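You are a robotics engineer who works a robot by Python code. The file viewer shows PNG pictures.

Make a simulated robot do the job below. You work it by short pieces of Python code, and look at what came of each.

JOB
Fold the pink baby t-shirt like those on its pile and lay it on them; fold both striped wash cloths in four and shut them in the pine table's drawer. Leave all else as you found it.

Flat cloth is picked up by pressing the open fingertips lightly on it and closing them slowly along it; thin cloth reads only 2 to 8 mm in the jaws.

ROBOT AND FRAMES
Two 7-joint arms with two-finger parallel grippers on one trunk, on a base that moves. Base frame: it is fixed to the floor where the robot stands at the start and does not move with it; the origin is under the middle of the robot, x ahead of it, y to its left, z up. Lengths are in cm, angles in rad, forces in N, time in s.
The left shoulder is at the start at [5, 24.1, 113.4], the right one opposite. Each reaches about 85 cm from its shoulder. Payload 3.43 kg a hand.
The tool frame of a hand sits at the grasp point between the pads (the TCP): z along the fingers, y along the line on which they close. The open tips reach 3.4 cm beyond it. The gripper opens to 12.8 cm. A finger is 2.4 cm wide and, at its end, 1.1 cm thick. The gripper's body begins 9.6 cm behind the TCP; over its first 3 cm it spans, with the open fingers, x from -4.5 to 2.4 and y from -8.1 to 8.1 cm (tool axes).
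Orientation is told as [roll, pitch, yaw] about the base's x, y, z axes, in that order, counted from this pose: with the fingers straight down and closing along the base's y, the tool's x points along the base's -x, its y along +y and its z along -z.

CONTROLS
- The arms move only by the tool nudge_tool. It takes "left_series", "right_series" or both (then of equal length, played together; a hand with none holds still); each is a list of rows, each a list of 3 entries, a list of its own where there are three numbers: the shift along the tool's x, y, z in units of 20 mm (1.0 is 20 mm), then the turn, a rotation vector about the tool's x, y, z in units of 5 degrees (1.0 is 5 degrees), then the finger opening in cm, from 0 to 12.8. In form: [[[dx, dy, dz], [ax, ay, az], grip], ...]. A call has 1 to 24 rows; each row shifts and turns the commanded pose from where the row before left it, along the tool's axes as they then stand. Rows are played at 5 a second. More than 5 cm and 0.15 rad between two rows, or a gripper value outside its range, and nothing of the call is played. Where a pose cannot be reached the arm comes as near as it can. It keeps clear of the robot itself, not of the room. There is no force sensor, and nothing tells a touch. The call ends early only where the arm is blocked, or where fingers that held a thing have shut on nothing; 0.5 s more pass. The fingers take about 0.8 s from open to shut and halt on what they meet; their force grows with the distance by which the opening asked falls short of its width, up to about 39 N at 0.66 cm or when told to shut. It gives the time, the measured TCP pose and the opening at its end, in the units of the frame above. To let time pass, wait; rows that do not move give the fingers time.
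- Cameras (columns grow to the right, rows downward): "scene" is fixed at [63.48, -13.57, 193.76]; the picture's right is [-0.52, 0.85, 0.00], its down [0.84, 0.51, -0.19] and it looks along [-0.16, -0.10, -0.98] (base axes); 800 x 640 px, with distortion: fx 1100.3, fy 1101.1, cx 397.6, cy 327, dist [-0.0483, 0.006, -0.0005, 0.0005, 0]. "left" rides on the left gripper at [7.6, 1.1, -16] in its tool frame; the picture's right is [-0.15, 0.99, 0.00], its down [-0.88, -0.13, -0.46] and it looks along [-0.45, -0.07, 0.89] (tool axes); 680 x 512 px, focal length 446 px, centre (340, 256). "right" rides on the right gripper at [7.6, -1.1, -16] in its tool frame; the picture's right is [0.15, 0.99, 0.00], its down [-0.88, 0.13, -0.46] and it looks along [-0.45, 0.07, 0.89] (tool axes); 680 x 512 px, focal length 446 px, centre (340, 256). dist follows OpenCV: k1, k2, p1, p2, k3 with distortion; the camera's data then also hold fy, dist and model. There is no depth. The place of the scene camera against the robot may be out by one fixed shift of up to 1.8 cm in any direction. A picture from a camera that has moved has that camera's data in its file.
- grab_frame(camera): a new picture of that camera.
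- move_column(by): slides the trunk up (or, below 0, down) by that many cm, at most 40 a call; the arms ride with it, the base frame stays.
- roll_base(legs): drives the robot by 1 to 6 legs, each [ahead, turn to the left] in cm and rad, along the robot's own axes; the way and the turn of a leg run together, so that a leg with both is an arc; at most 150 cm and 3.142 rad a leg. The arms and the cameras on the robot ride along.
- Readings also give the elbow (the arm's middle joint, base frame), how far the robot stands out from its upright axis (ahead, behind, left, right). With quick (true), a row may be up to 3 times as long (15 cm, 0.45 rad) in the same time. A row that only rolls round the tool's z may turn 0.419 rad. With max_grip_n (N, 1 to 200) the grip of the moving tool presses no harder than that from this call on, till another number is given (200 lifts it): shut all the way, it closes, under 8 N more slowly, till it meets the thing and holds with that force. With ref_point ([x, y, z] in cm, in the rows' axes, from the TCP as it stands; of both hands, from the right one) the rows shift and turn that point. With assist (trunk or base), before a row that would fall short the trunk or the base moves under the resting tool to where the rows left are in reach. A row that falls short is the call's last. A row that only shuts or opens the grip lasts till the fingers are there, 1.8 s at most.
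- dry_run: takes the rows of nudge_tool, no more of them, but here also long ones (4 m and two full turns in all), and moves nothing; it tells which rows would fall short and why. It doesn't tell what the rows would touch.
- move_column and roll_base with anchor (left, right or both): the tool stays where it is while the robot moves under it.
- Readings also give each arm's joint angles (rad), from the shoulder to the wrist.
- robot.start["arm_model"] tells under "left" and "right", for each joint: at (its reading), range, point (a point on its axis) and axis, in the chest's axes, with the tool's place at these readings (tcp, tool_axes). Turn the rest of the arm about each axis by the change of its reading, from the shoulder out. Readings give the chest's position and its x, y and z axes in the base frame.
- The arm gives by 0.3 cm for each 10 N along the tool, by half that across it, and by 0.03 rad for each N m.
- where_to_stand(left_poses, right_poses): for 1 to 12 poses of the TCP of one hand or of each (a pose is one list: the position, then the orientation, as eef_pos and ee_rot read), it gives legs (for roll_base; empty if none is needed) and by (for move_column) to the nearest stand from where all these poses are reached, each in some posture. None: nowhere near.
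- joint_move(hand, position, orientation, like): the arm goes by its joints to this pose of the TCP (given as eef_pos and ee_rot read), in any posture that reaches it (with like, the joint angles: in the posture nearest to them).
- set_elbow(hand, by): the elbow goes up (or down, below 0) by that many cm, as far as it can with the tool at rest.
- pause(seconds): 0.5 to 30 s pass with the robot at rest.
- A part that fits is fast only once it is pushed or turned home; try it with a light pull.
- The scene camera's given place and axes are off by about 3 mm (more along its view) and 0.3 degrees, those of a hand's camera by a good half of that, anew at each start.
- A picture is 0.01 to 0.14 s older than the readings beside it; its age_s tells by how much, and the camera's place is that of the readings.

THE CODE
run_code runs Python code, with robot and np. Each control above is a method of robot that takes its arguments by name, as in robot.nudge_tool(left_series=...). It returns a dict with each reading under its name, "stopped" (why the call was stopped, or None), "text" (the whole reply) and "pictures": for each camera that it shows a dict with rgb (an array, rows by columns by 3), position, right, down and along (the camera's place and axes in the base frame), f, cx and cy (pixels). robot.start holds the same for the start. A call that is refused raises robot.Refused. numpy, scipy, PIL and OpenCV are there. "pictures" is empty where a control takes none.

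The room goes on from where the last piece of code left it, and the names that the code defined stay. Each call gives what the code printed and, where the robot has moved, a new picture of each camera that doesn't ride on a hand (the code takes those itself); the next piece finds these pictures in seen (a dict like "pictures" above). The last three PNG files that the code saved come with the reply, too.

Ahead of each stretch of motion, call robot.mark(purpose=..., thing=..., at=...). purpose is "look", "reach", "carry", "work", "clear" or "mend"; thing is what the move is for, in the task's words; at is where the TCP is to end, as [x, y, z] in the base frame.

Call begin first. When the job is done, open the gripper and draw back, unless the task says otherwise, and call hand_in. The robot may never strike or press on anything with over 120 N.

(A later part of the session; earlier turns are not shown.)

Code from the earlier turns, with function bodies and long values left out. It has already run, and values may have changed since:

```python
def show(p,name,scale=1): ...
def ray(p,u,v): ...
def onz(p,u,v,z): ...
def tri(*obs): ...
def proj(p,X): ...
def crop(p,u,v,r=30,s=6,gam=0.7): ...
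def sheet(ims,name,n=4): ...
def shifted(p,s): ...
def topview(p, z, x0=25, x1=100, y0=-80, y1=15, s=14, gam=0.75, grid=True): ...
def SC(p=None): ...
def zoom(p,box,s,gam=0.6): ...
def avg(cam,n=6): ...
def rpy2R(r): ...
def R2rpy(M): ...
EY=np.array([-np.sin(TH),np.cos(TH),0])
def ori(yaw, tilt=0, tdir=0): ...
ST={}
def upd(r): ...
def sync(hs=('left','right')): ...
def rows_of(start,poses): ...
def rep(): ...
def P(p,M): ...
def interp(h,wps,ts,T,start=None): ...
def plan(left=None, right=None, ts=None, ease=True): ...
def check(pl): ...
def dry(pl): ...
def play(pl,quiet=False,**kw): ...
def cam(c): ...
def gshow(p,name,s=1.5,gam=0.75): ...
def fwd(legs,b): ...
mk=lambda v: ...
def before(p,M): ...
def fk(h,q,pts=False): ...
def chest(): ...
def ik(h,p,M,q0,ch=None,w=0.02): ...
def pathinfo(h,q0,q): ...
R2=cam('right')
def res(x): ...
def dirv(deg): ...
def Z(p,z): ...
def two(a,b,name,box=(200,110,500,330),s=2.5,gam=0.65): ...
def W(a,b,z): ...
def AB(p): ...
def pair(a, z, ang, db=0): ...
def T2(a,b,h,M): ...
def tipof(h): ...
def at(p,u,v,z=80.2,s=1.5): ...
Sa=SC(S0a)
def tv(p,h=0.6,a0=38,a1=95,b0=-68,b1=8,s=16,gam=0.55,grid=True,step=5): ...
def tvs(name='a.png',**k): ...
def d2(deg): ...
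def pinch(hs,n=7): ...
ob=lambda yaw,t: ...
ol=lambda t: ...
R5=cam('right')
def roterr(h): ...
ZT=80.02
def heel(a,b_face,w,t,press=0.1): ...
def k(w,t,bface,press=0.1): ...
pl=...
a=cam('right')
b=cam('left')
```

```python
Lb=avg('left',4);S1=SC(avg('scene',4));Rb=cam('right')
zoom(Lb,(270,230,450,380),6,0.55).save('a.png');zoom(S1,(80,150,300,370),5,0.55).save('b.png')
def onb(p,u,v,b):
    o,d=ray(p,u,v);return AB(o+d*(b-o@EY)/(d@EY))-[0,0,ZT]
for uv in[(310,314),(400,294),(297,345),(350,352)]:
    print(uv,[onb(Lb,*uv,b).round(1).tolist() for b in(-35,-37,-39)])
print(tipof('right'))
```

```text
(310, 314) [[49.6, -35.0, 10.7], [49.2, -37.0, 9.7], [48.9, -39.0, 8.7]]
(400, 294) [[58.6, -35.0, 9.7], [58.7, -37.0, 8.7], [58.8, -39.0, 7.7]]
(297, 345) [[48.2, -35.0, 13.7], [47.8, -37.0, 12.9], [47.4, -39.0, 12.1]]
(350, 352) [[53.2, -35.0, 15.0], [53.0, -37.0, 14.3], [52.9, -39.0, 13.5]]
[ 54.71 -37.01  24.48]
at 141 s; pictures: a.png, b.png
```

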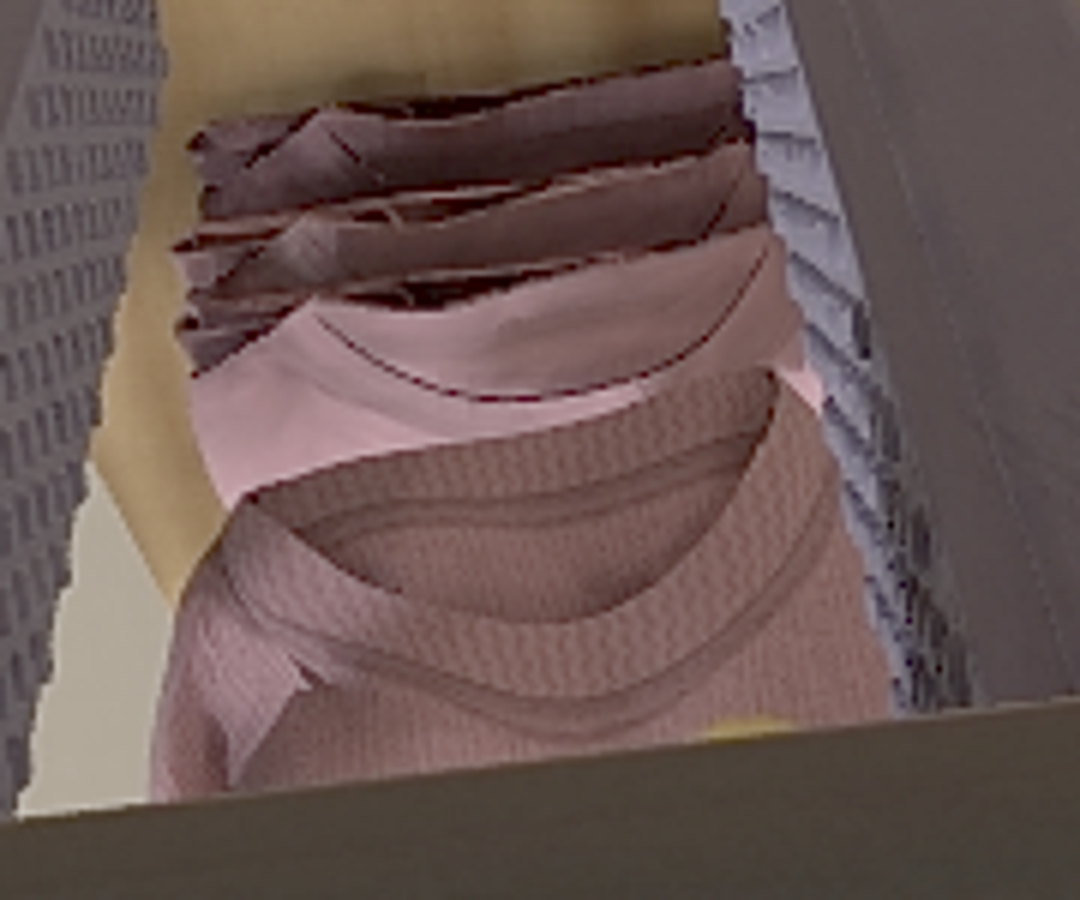

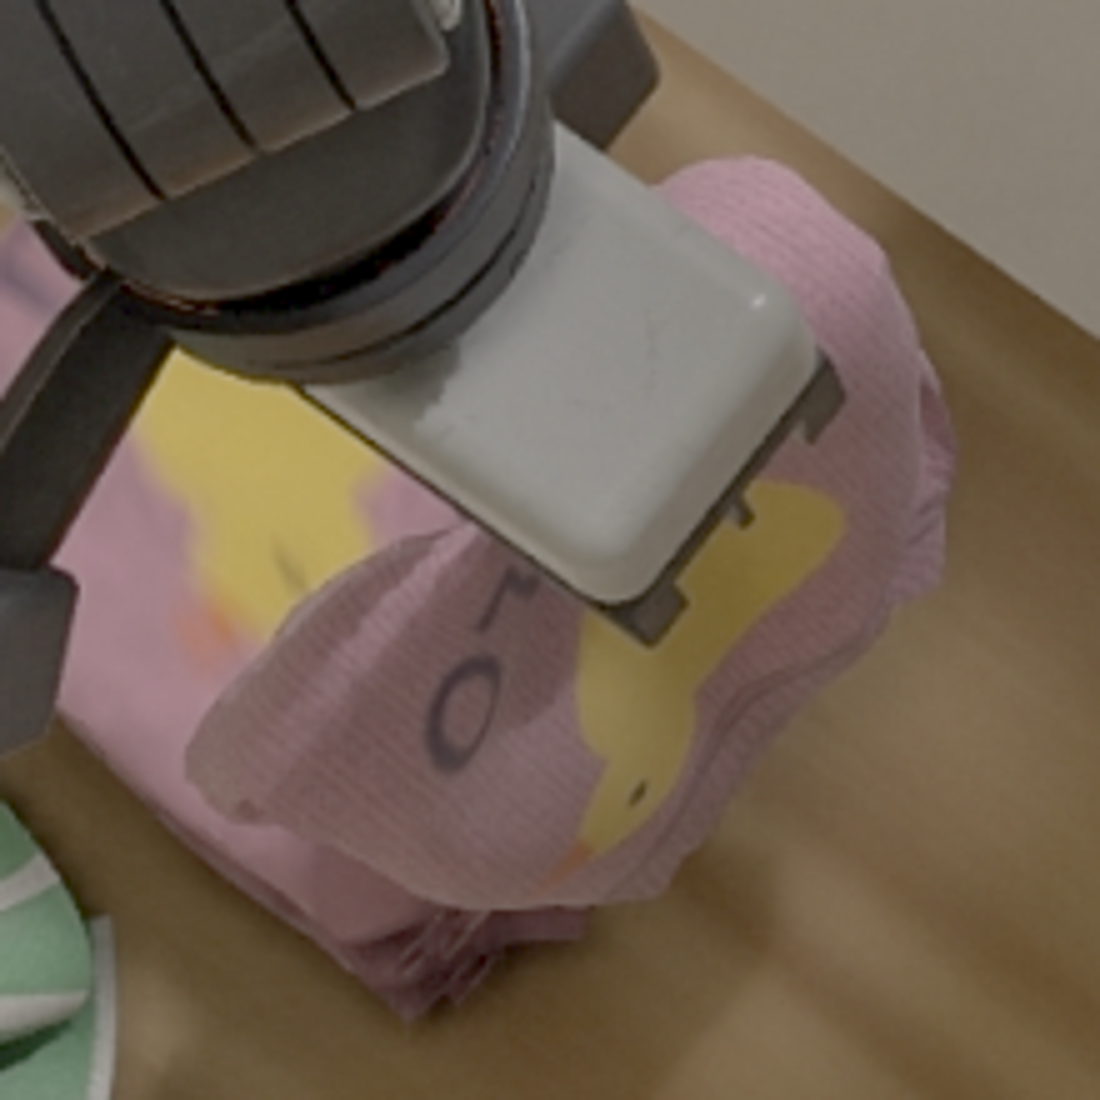

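```python
def tab(*o):
    X,e=tri(*o);return (AB(X)-[0,0,ZT]).round(1).tolist(),e
print(tab((S1,213,329),(Lb,398.7,292)),tab((S1,268,268),(Lb,311.7,312)))
print('pile tips',tab((Sa,244,259),(Lb,270+315/6,230+297/6)),tab((Sa,192,327.3),(Lb,270+772/6,230+226/6)))
print('pile corners',tab((Sa,131,145),(Rb,783/1.5,349/1.5)),tab((Sa,47,249),(Rb,865/1.5,114/1.5)))
print('pile corners',tab((Sa,131,145),(R2,446/1.5,200/1.5)),tab((Sa,47,249),(R2,755/1.5,246/1.5)))
```

```text
([58.2, -35.0, 9.5], [0.23, 0.23]) ([50.1, -34.1, 10.9], [0.24, 0.24])
pile tips ([50.5, -38.0, 5.2], [0.15, 0.15]) ([59.0, -38.0, 5.0], [0.1, 0.1])
pile corners ([47.8, -55.0, 5.6], [0.33, 0.33]) ([61.6, -51.9, 12.0], [0.21, 0.21])
pile corners ([47.7, -55.1, 4.7], [0.08, 0.08]) ([61.4, -54.6, 6.0], [0.2, 0.2])
at 141 s; pictures: none, as the robot has not moved
```

```python
op=lambda t: ori(-180,t,90)
pl=plan(right=[(*T2(55.2,-35.2,18.2,op(3)),0),(*T2(55.2,-41,16.8,op(16)),0),(*T2(55.2,-47,14.4,op(30)),0),(*T2(55.2,-50.5,11.3,op(38)),0),(*T2(55.2,-52.6,7.8,op(42)),0)],ts=[5,10,15,19,23])
dry(pl)
```

```text
right 23 max step 2.0 cm 0.059 rad
every row is in reach
at 143 s; pictures: scene
```

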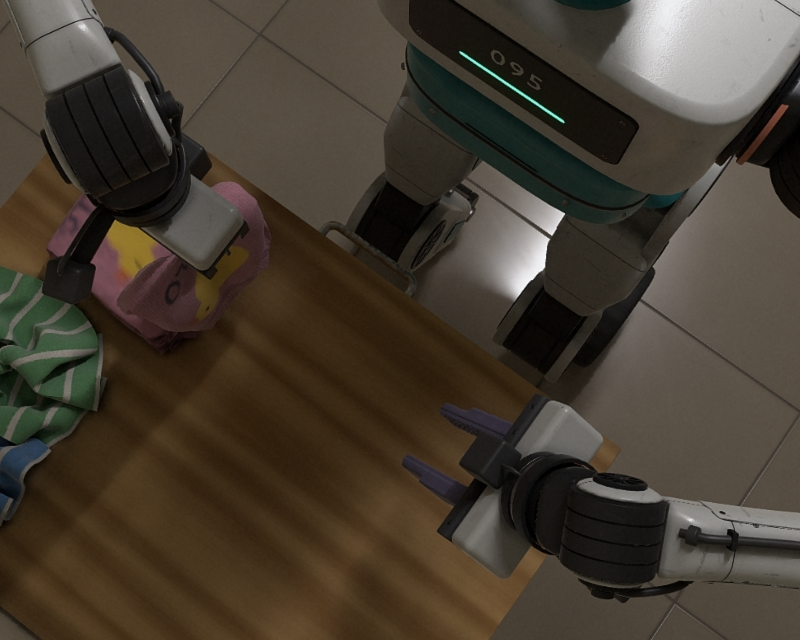

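```python
play(pl)
a=cam('right');b=avg('left',3);gshow(a,'r.png');zoom(b,(250,200,470,370),5,0.55).save('l.png');S1=tvs(h=7,a0=42,a1=70,b0=-62,b1=-30,s=32)
```

```text
left [54.03, -14.71, 99.95] err [ 0.05  0.02 -0.01] rot err 0.1 open 4.37 q [1.752, 0.995, -1.541, 2.032, 2.011, -1.236, -0.557] elb [40.4, 23.1, 116.5]
right [50.56, -59.12, 90.33] err [ 0.    0.06 -0.02] rot err 0.3 open 0.62 q [1.93, 1.431, -2.133, 1.744, -0.812, 1.211, 0.079] elb [20.2, -79.3, 114.2]
t 147.9 base [13.69, -23.97, -0.073] chest [13.43, -24.02, 113.09] stopped None
at 149 s; pictures: scene, r.png, l.png, a.png
```

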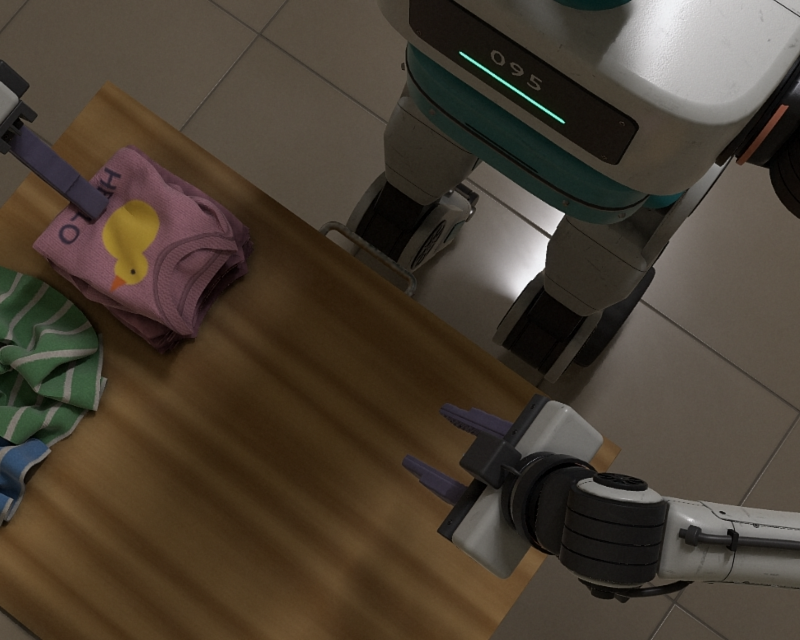

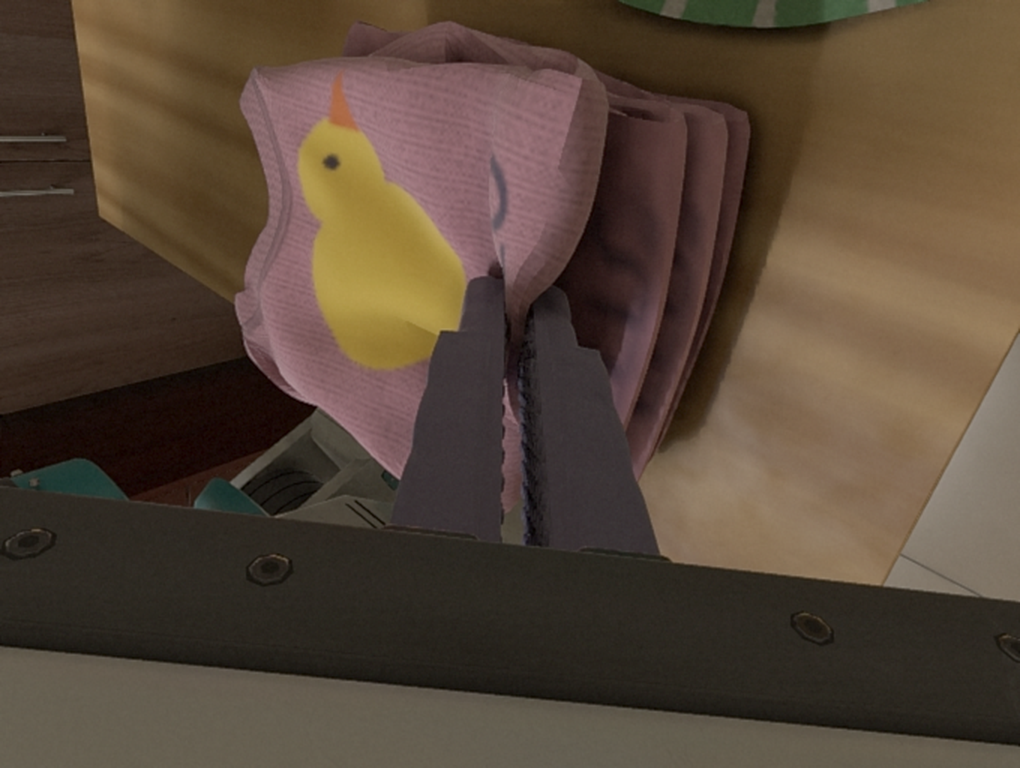

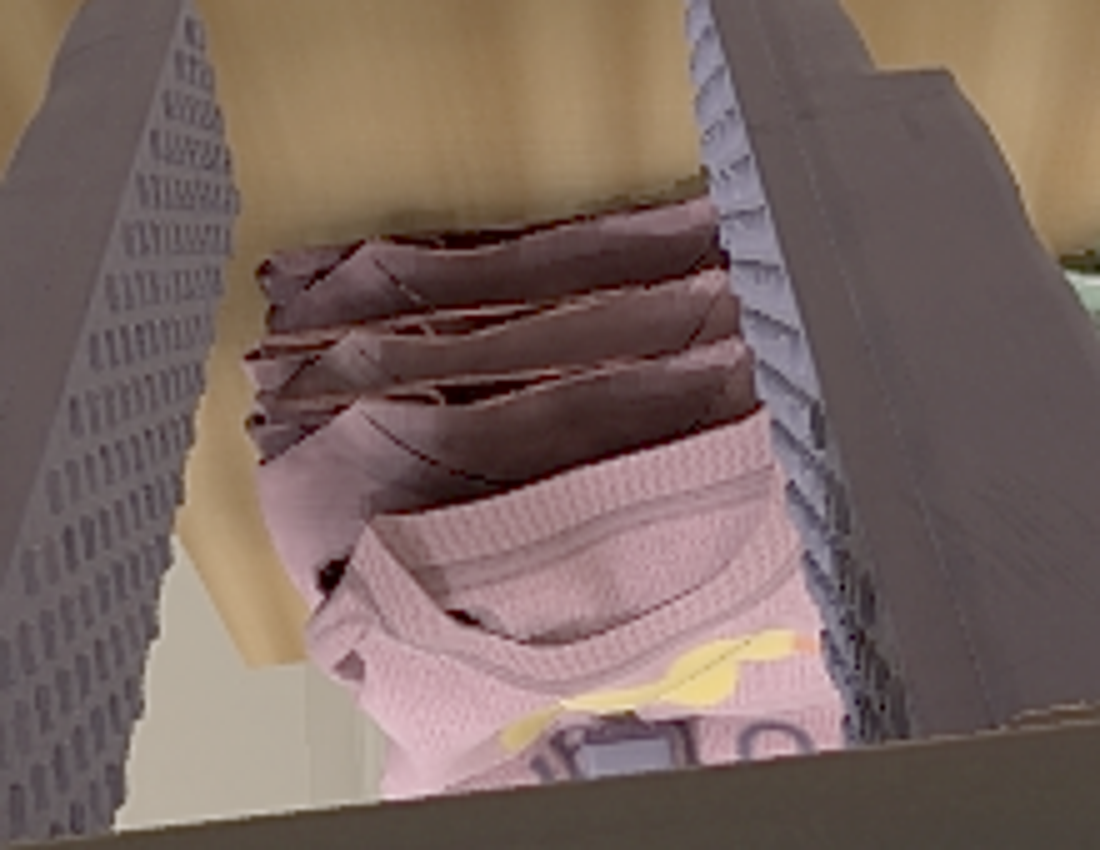

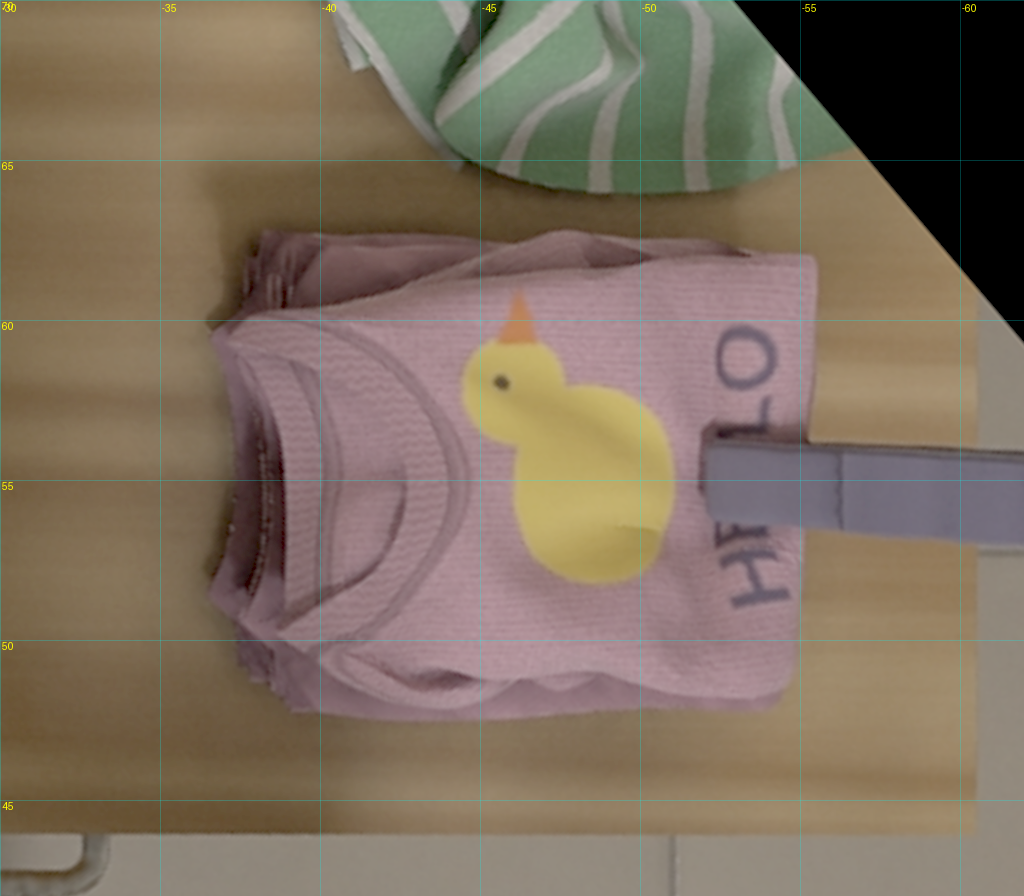

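```python
pl=plan(right=[(*T2(55.2,-52.7,7.5,op(42)),0),(*T2(55.2,-53.6,8.0,op(42)),3.2),(*T2(55.2,-57.5,9.8,op(42)),3.6),(*T2(57,-60,16,op(28)),4.4)],ts=[2,7,11,16],ease=False)
robot.mark(purpose='clear',thing='pink baby t-shirt',at=list(map(float,pl['right'][-1][0])))
dry(pl);play(pl)
Rb=avg('right',3);Lb=avg('left',3);gshow(Rb,'r.png');zoom(Lb,(250,200,470,370),5,0.55).save('l.png');S1=tvs(h=7,a0=42,a1=70,b0=-62,b1=-30,s=32)
```

```text
right 16 max step 1.8 cm 0.049 rad
every row is in reach
left [54.02, -14.7, 99.96] err [ 0.04  0.03 -0.  ] rot err 0.1 open 4.37 q [1.752, 0.995, -1.541, 2.032, 2.011, -1.236, -0.557] elb [40.4, 23.1, 116.5]
right [51.86, -65.99, 99.03] err [0.05 0.03 0.01] rot err 0.2 open 4.52 q [2.086, 1.386, -1.958, 1.607, -0.997, 1.574, 0.246] elb [21.2, -79.0, 116.1]
t 152.8 base [13.69, -23.97, -0.073] chest [13.42, -24.01, 113.08] stopped None
at 153 s; pictures: scene, r.png, l.png, a.png
```

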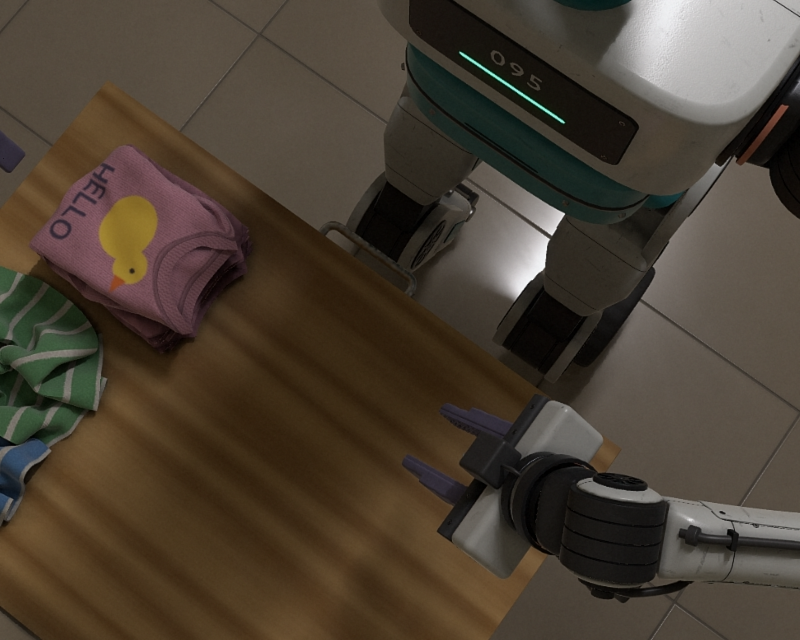

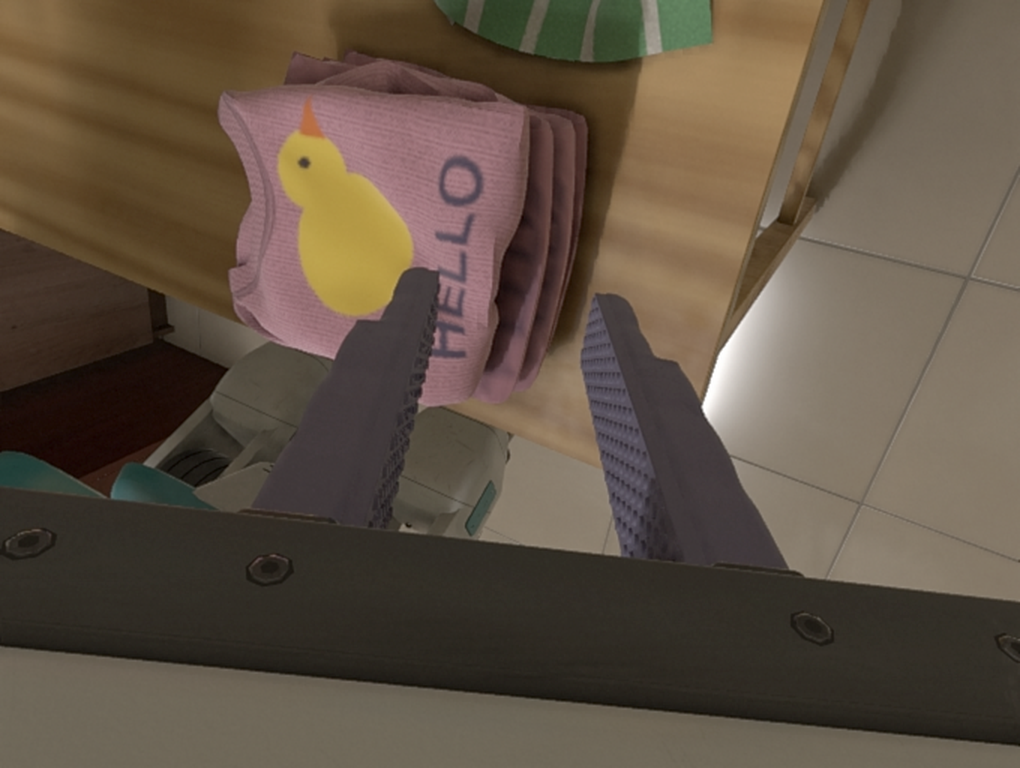

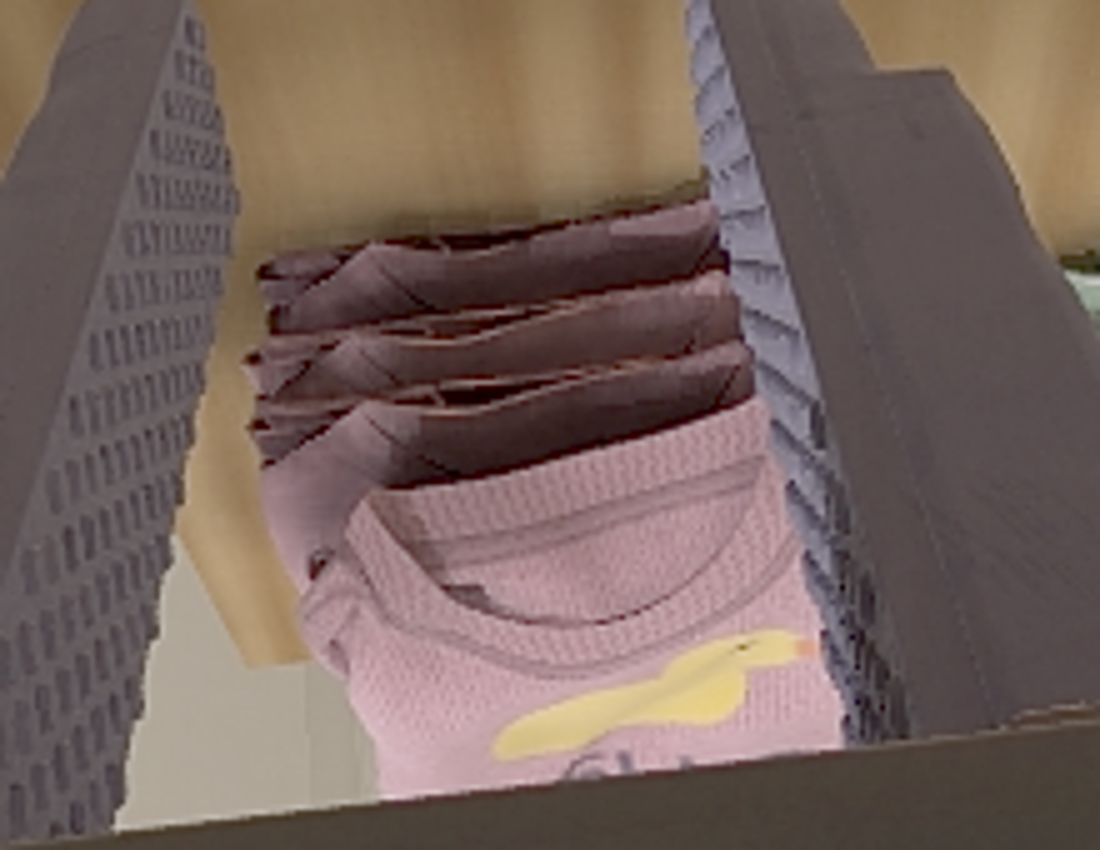

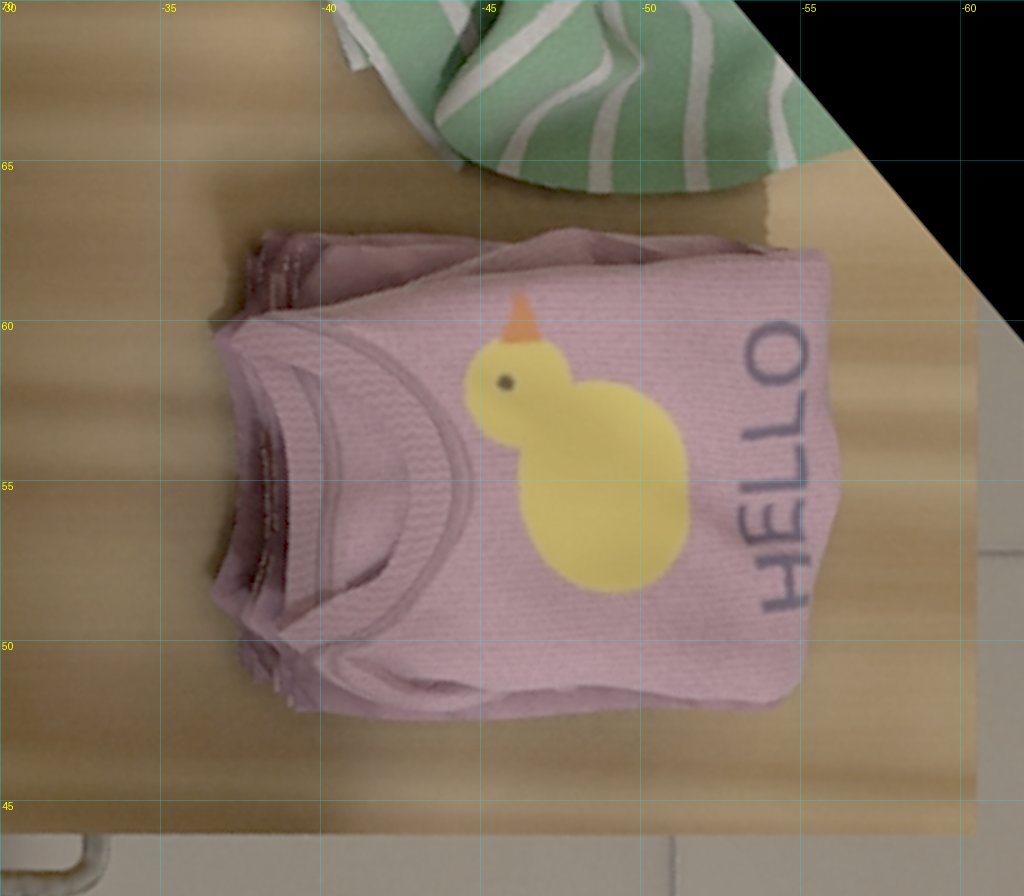

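```python
def sc_of(a,b,h,p=None): return proj(p or S1,W(a,b,ZT+h))
eye=sc_of(70-383/32,-30-505/32,7);print('eye',tab((S1,*eye),(Lb,250+741/5,200+647/5)),tab((S1,*eye),(Rb,304/1.5,162/1.5)))
ct=sc_of(70-636/32,-30-277/32,7);print('near tip',tab((S1,*ct),(Lb,250+368/5,200+490/5)))
ct=sc_of(70-335/32,-30-218/32,7);print('far tip',tab((S1,*ct),(Lb,250+764/5,200+397/5)),tab((S1,*ct),(Rb,222/1.5,95/1.5)))
ct=sc_of(70-354/32,-30-777/32,7);print('O',tab((S1,*ct),(Rb,462/1.5,181/1.5)))
ct=sc_of(70-400/32,-30-650/32,7)
zoom(Lb,(440,190,680,330),6,0.6).save('l.png')
```

```text
eye ([58.2, -45.0, 9.2], [0.08, 0.08]) ([58.2, -45.0, 9.1], [0.11, 0.11])
near tip ([50.3, -38.6, 7.2], [0.2, 0.2])
far tip ([59.4, -36.8, 7.1], [0.16, 0.16]) ([59.8, -36.9, 6.5], [0.25, 0.25])
O ([59.1, -53.5, 8.9], [0.13, 0.13])
at 153 s; pictures: l.png
```

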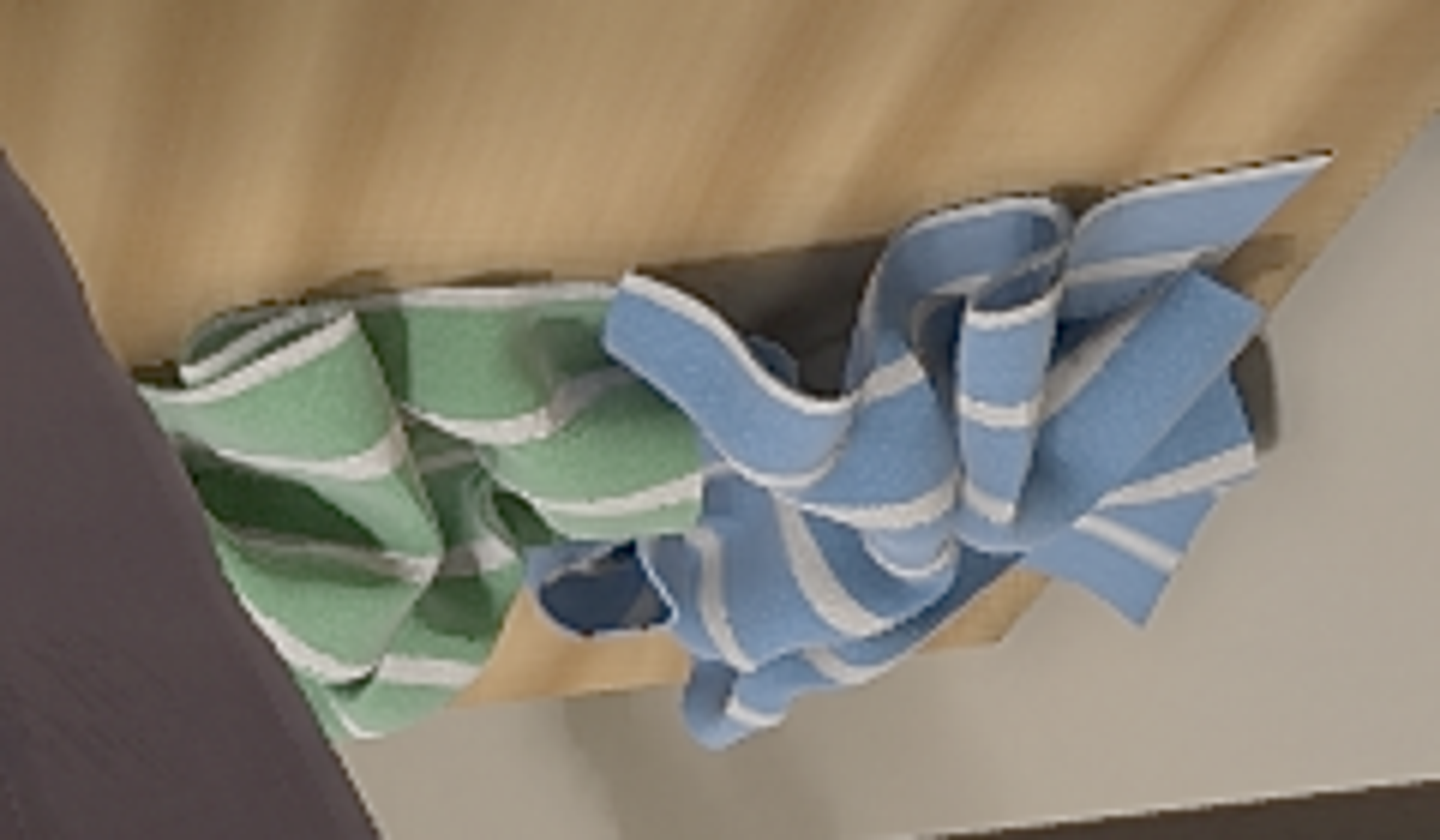

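```python
Lz=lambda u,v:(Lb,440+u/6,190+v/6)
Sz=lambda u,v:(Sa,u/5,250+v/5)
print('blue A',tab(Lz(628,272),Sz(257,1000)))
print('blue A side',tab(Lz(604,340),Sz(180,942)))
print('blue loop',tab(Lz(965,305),Sz(62,1245)))
print('green peak',tab(Lz(352,308),Sz(486,803)))
print('green 2',tab(Lz(185,382),Sz(537,643)))
print('green 3',tab(Lz(135,385),Sz(510,420)))
print('blue B',AB(onz(*Lz(1332,153),ZT+0.3)))
tv(S1,h=2,a0=60,a1=92,b0=-64,b1=-34,s=30).save('a.png');tv(R2,h=2,a0=55,a1=87,b0=-68,b1=-38,s=30,gam=.8).save('b.png')
```

```text
blue A ([77.4, -42.9, 0.2], [0.15, 0.15])
blue A side ([77.3, -44.9, 0.6], [0.1, 0.1])
blue loop ([83.1, -42.4, 2.3], [0.07, 0.07])
green peak ([71.4, -41.4, 1.2], [0.14, 0.14])
green 2 ([68.1, -42.5, 1.7], [0.1, 0.1])
green 3 ([66.4, -46.0, -0.1], [1.65, 1.65])
blue B [ 90.75 -41.82  80.32]
at 153 s; pictures: a.png, b.png
```

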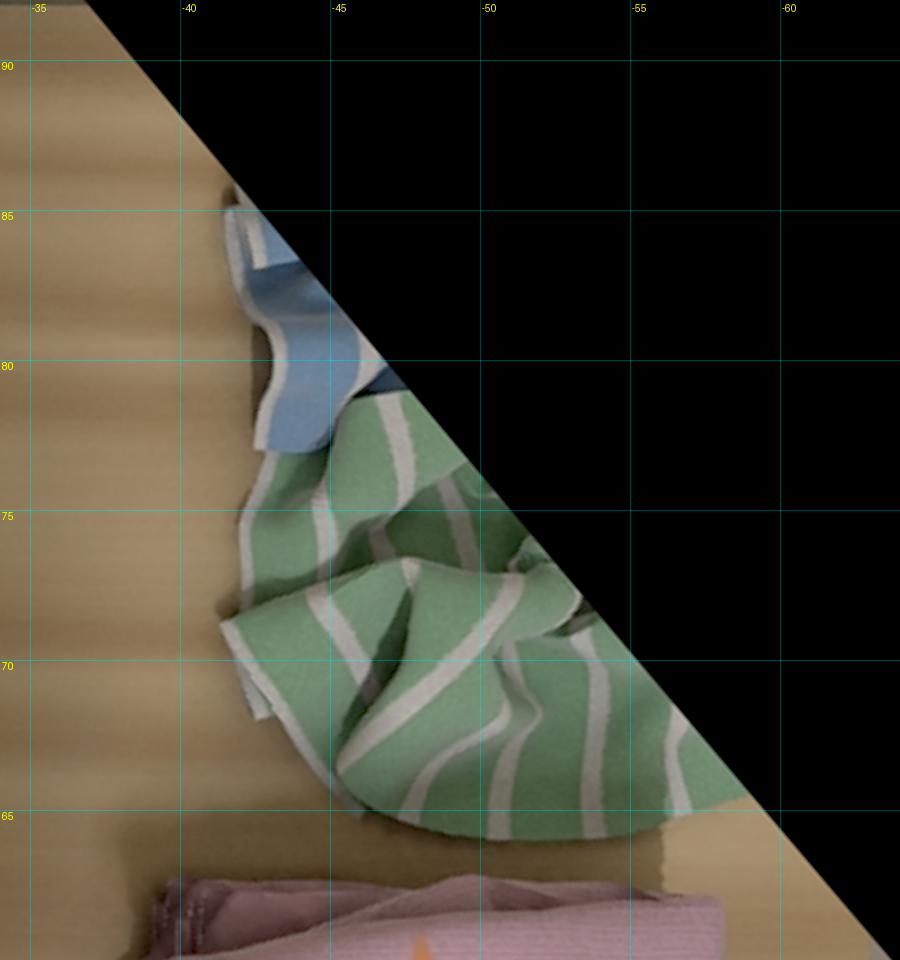

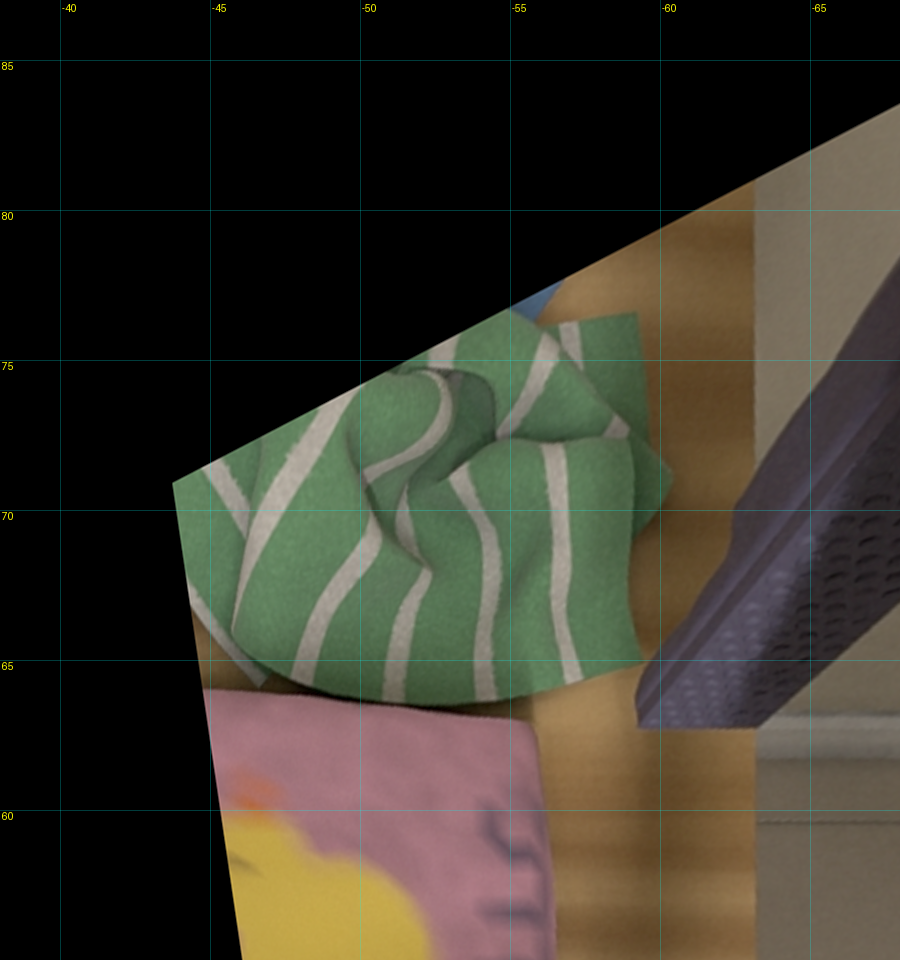

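```python
G1=tab((Rb,714/1.5,42/1.5),(R5,436/1.5,459/1.5));print(G1,tab((Rb,714/1.5,42/1.5),(R2,769/1.5,319/1.5)))
g=np.array(G1[0][:2]);OW=3.8
cg=g+d2(45)*(OW/2-0.3)
Mg=ori(-225)
q=np.array(ST['right_joint angles']);print(ik('right',*T2(*cg,0,Mg),q)[0].round(2),ik('right',*T2(*cg,0,ori(-45)),q)[0].round(2))
```

```text
([60.5, -45.1, 19.5], [19.79, 19.79]) ([66.1, -60.2, -0.3], [0.08, 0.08])
[ 1.81  0.73 -2.08  1.77 -1.46  1.19  1.77] [ 1.75  0.75 -2.01  1.77 -1.5   1.24 -1.37]
at 153 s; pictures: none, as the robot has not moved
```

```python
g=np.array([65.9,-60.0]);OW=3.6;cg=g+d2(48)*(OW/2-0.3);Mg=ori(-222)
pl=plan(right=[(*T2(65,-60,11,ori(-210,8,90)),OW),(*T2(*cg,4,Mg),OW)],ts=[6,11])
robot.mark(purpose='reach',thing='green striped wash cloth',at=list(map(float,T2(*cg,0,Mg)[0])))
dry(pl);play(pl);Rb=avg('right',3);gshow(Rb,'r.png');tv(Rb,h=0.4,a0=58,a1=92,b0=-68,b1=-38,s=28,gam=.7,step=2).save('b.png')
```

```text
right 11 max step 1.8 cm 0.123 rad
every row is in reach
left [54.03, -14.7, 99.95] err [ 0.05  0.03 -0.01] rot err 0.1 open 4.37 q [1.751, 0.995, -1.541, 2.033, 2.009, -1.234, -0.559] elb [40.4, 23.1, 116.6]
right [61.96, -64.06, 87.32] err [ 0.06  0.07 -0.1 ] rot err 0.4 open 3.63 q [1.906, 0.908, -2.154, 1.466, -1.323, 1.281, 1.196] elb [34.3, -73.3, 118.9]
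t 155.4 base [13.69, -23.97, -0.073] chest [13.43, -24.01, 113.21] stopped None
at 155 s; pictures: scene, r.png, b.png
```

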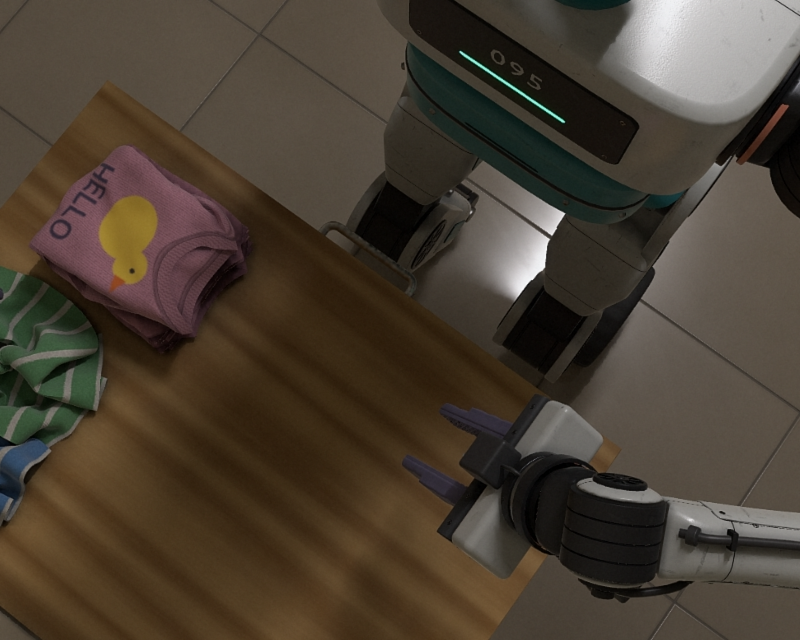

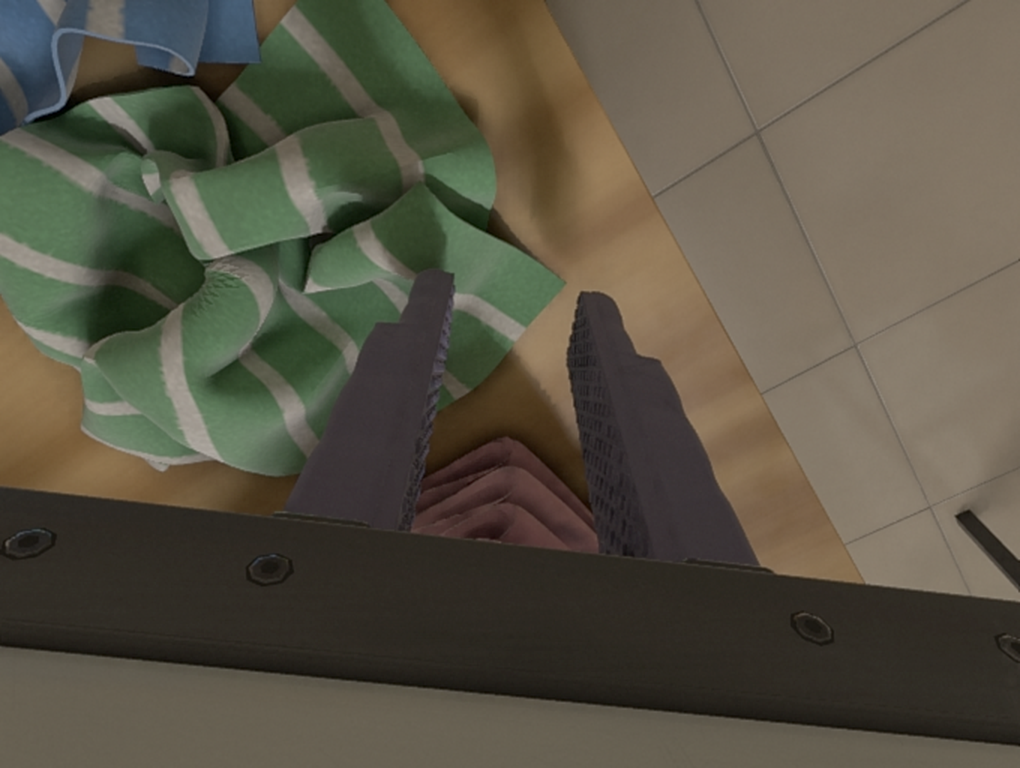

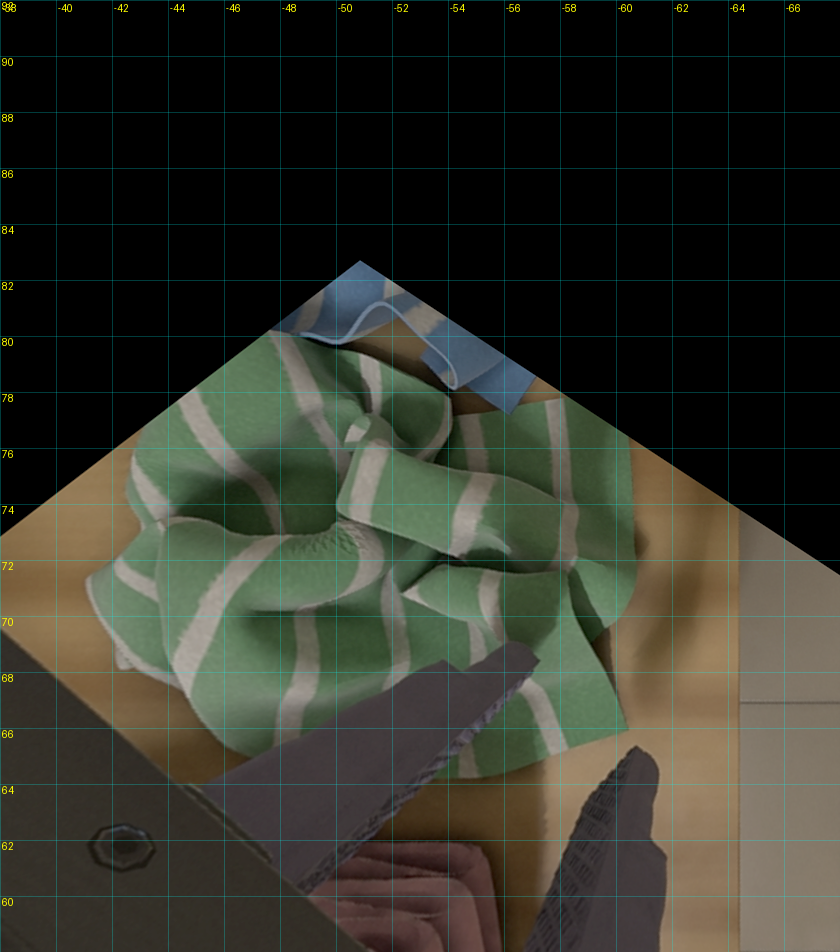

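```python
g=np.array([65.9,-60.35]);cg=g+d2(60)*(OW/2-0.3);Mg=ori(-212)
play(plan(right=[(*T2(*cg,1.0,Mg),OW),(*T2(*cg,-0.15,Mg),OW)],ts=[3,6]))
a=cam('right');pinch(['right'],6);print(ST['right_opening']);b=cam('right');two(a,b,'h.png',box=(130,40,560,380),s=1.8)
```

```text
left [53.96, -14.67, 99.99] err [-0.02  0.06  0.03] rot err 0.1 open 4.37 q [1.749, 0.995, -1.543, 2.033, 2.007, -1.234, -0.559] elb [40.4, 23.1, 116.6]
right [61.71, -64.14, 83.67] err [0.08 0.13 0.4 ] rot err 0.5 open 3.59 q [1.843, 0.899, -2.183, 1.463, -1.349, 1.192, 1.03] elb [34.9, -73.2, 117.7]
t 156.7 base [13.69, -23.97, -0.073] chest [13.35, -23.98, 113.26] stopped None
0.0
at 164 s; pictures: scene, h.png
```

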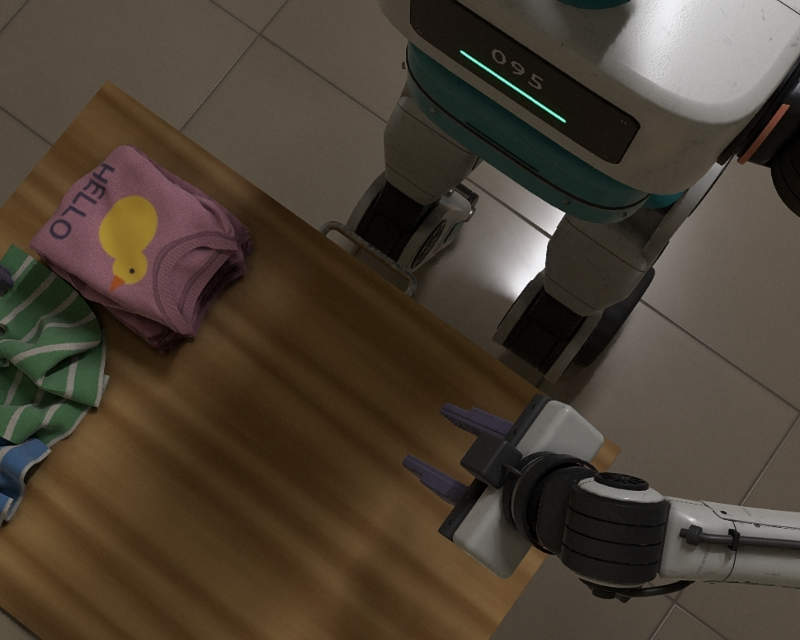

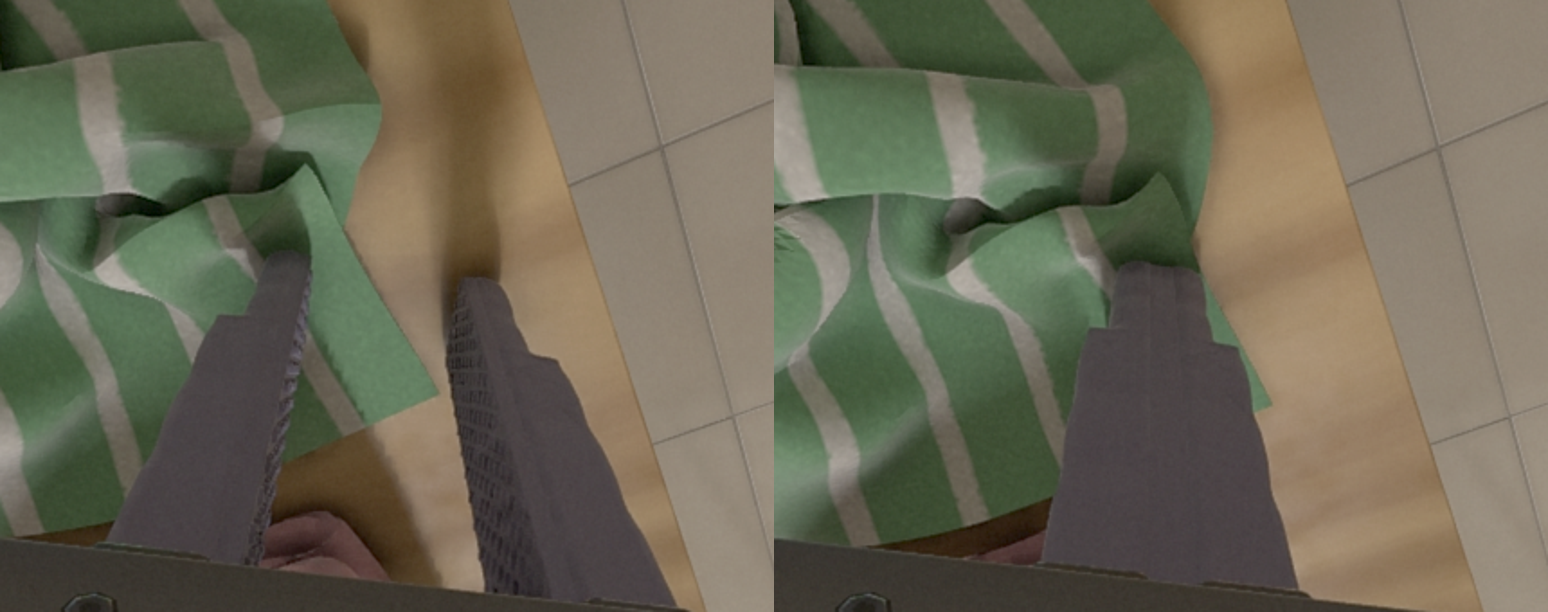

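```python
robot.mark(purpose='mend',thing='green striped wash cloth (missed pinch)',at=list(map(float,T2(*cg,0,Mg)[0])))
play(plan(right=[(*T2(*cg,1.5,Mg),0),(*T2(*cg,2.6,Mg),4.0)],ts=[2,6],ease=False))
Rb=avg('right',3);gshow(Rb,'r.png');tv(Rb,h=0.2,a0=58,a1=80,b0=-68,b1=-46,s=40,gam=.7,step=1).save('b.png')
```

```text
left [54.02, -14.71, 99.96] err [ 0.04  0.02 -0.  ] rot err 0.1 open 4.37 q [1.749, 0.995, -1.543, 2.033, 2.007, -1.234, -0.559] elb [40.4, 23.1, 116.6]
right [61.65, -64.17, 86.0] err [ 0.02  0.1  -0.02] rot err 0.2 open 4.06 q [1.885, 0.911, -2.166, 1.475, -1.337, 1.253, 1.03] elb [34.4, -73.29, 118.5]
t 166.0 base [13.69, -23.97, -0.073] chest [13.42, -24.02, 113.24] stopped None
at 166 s; pictures: scene, r.png, b.png
```

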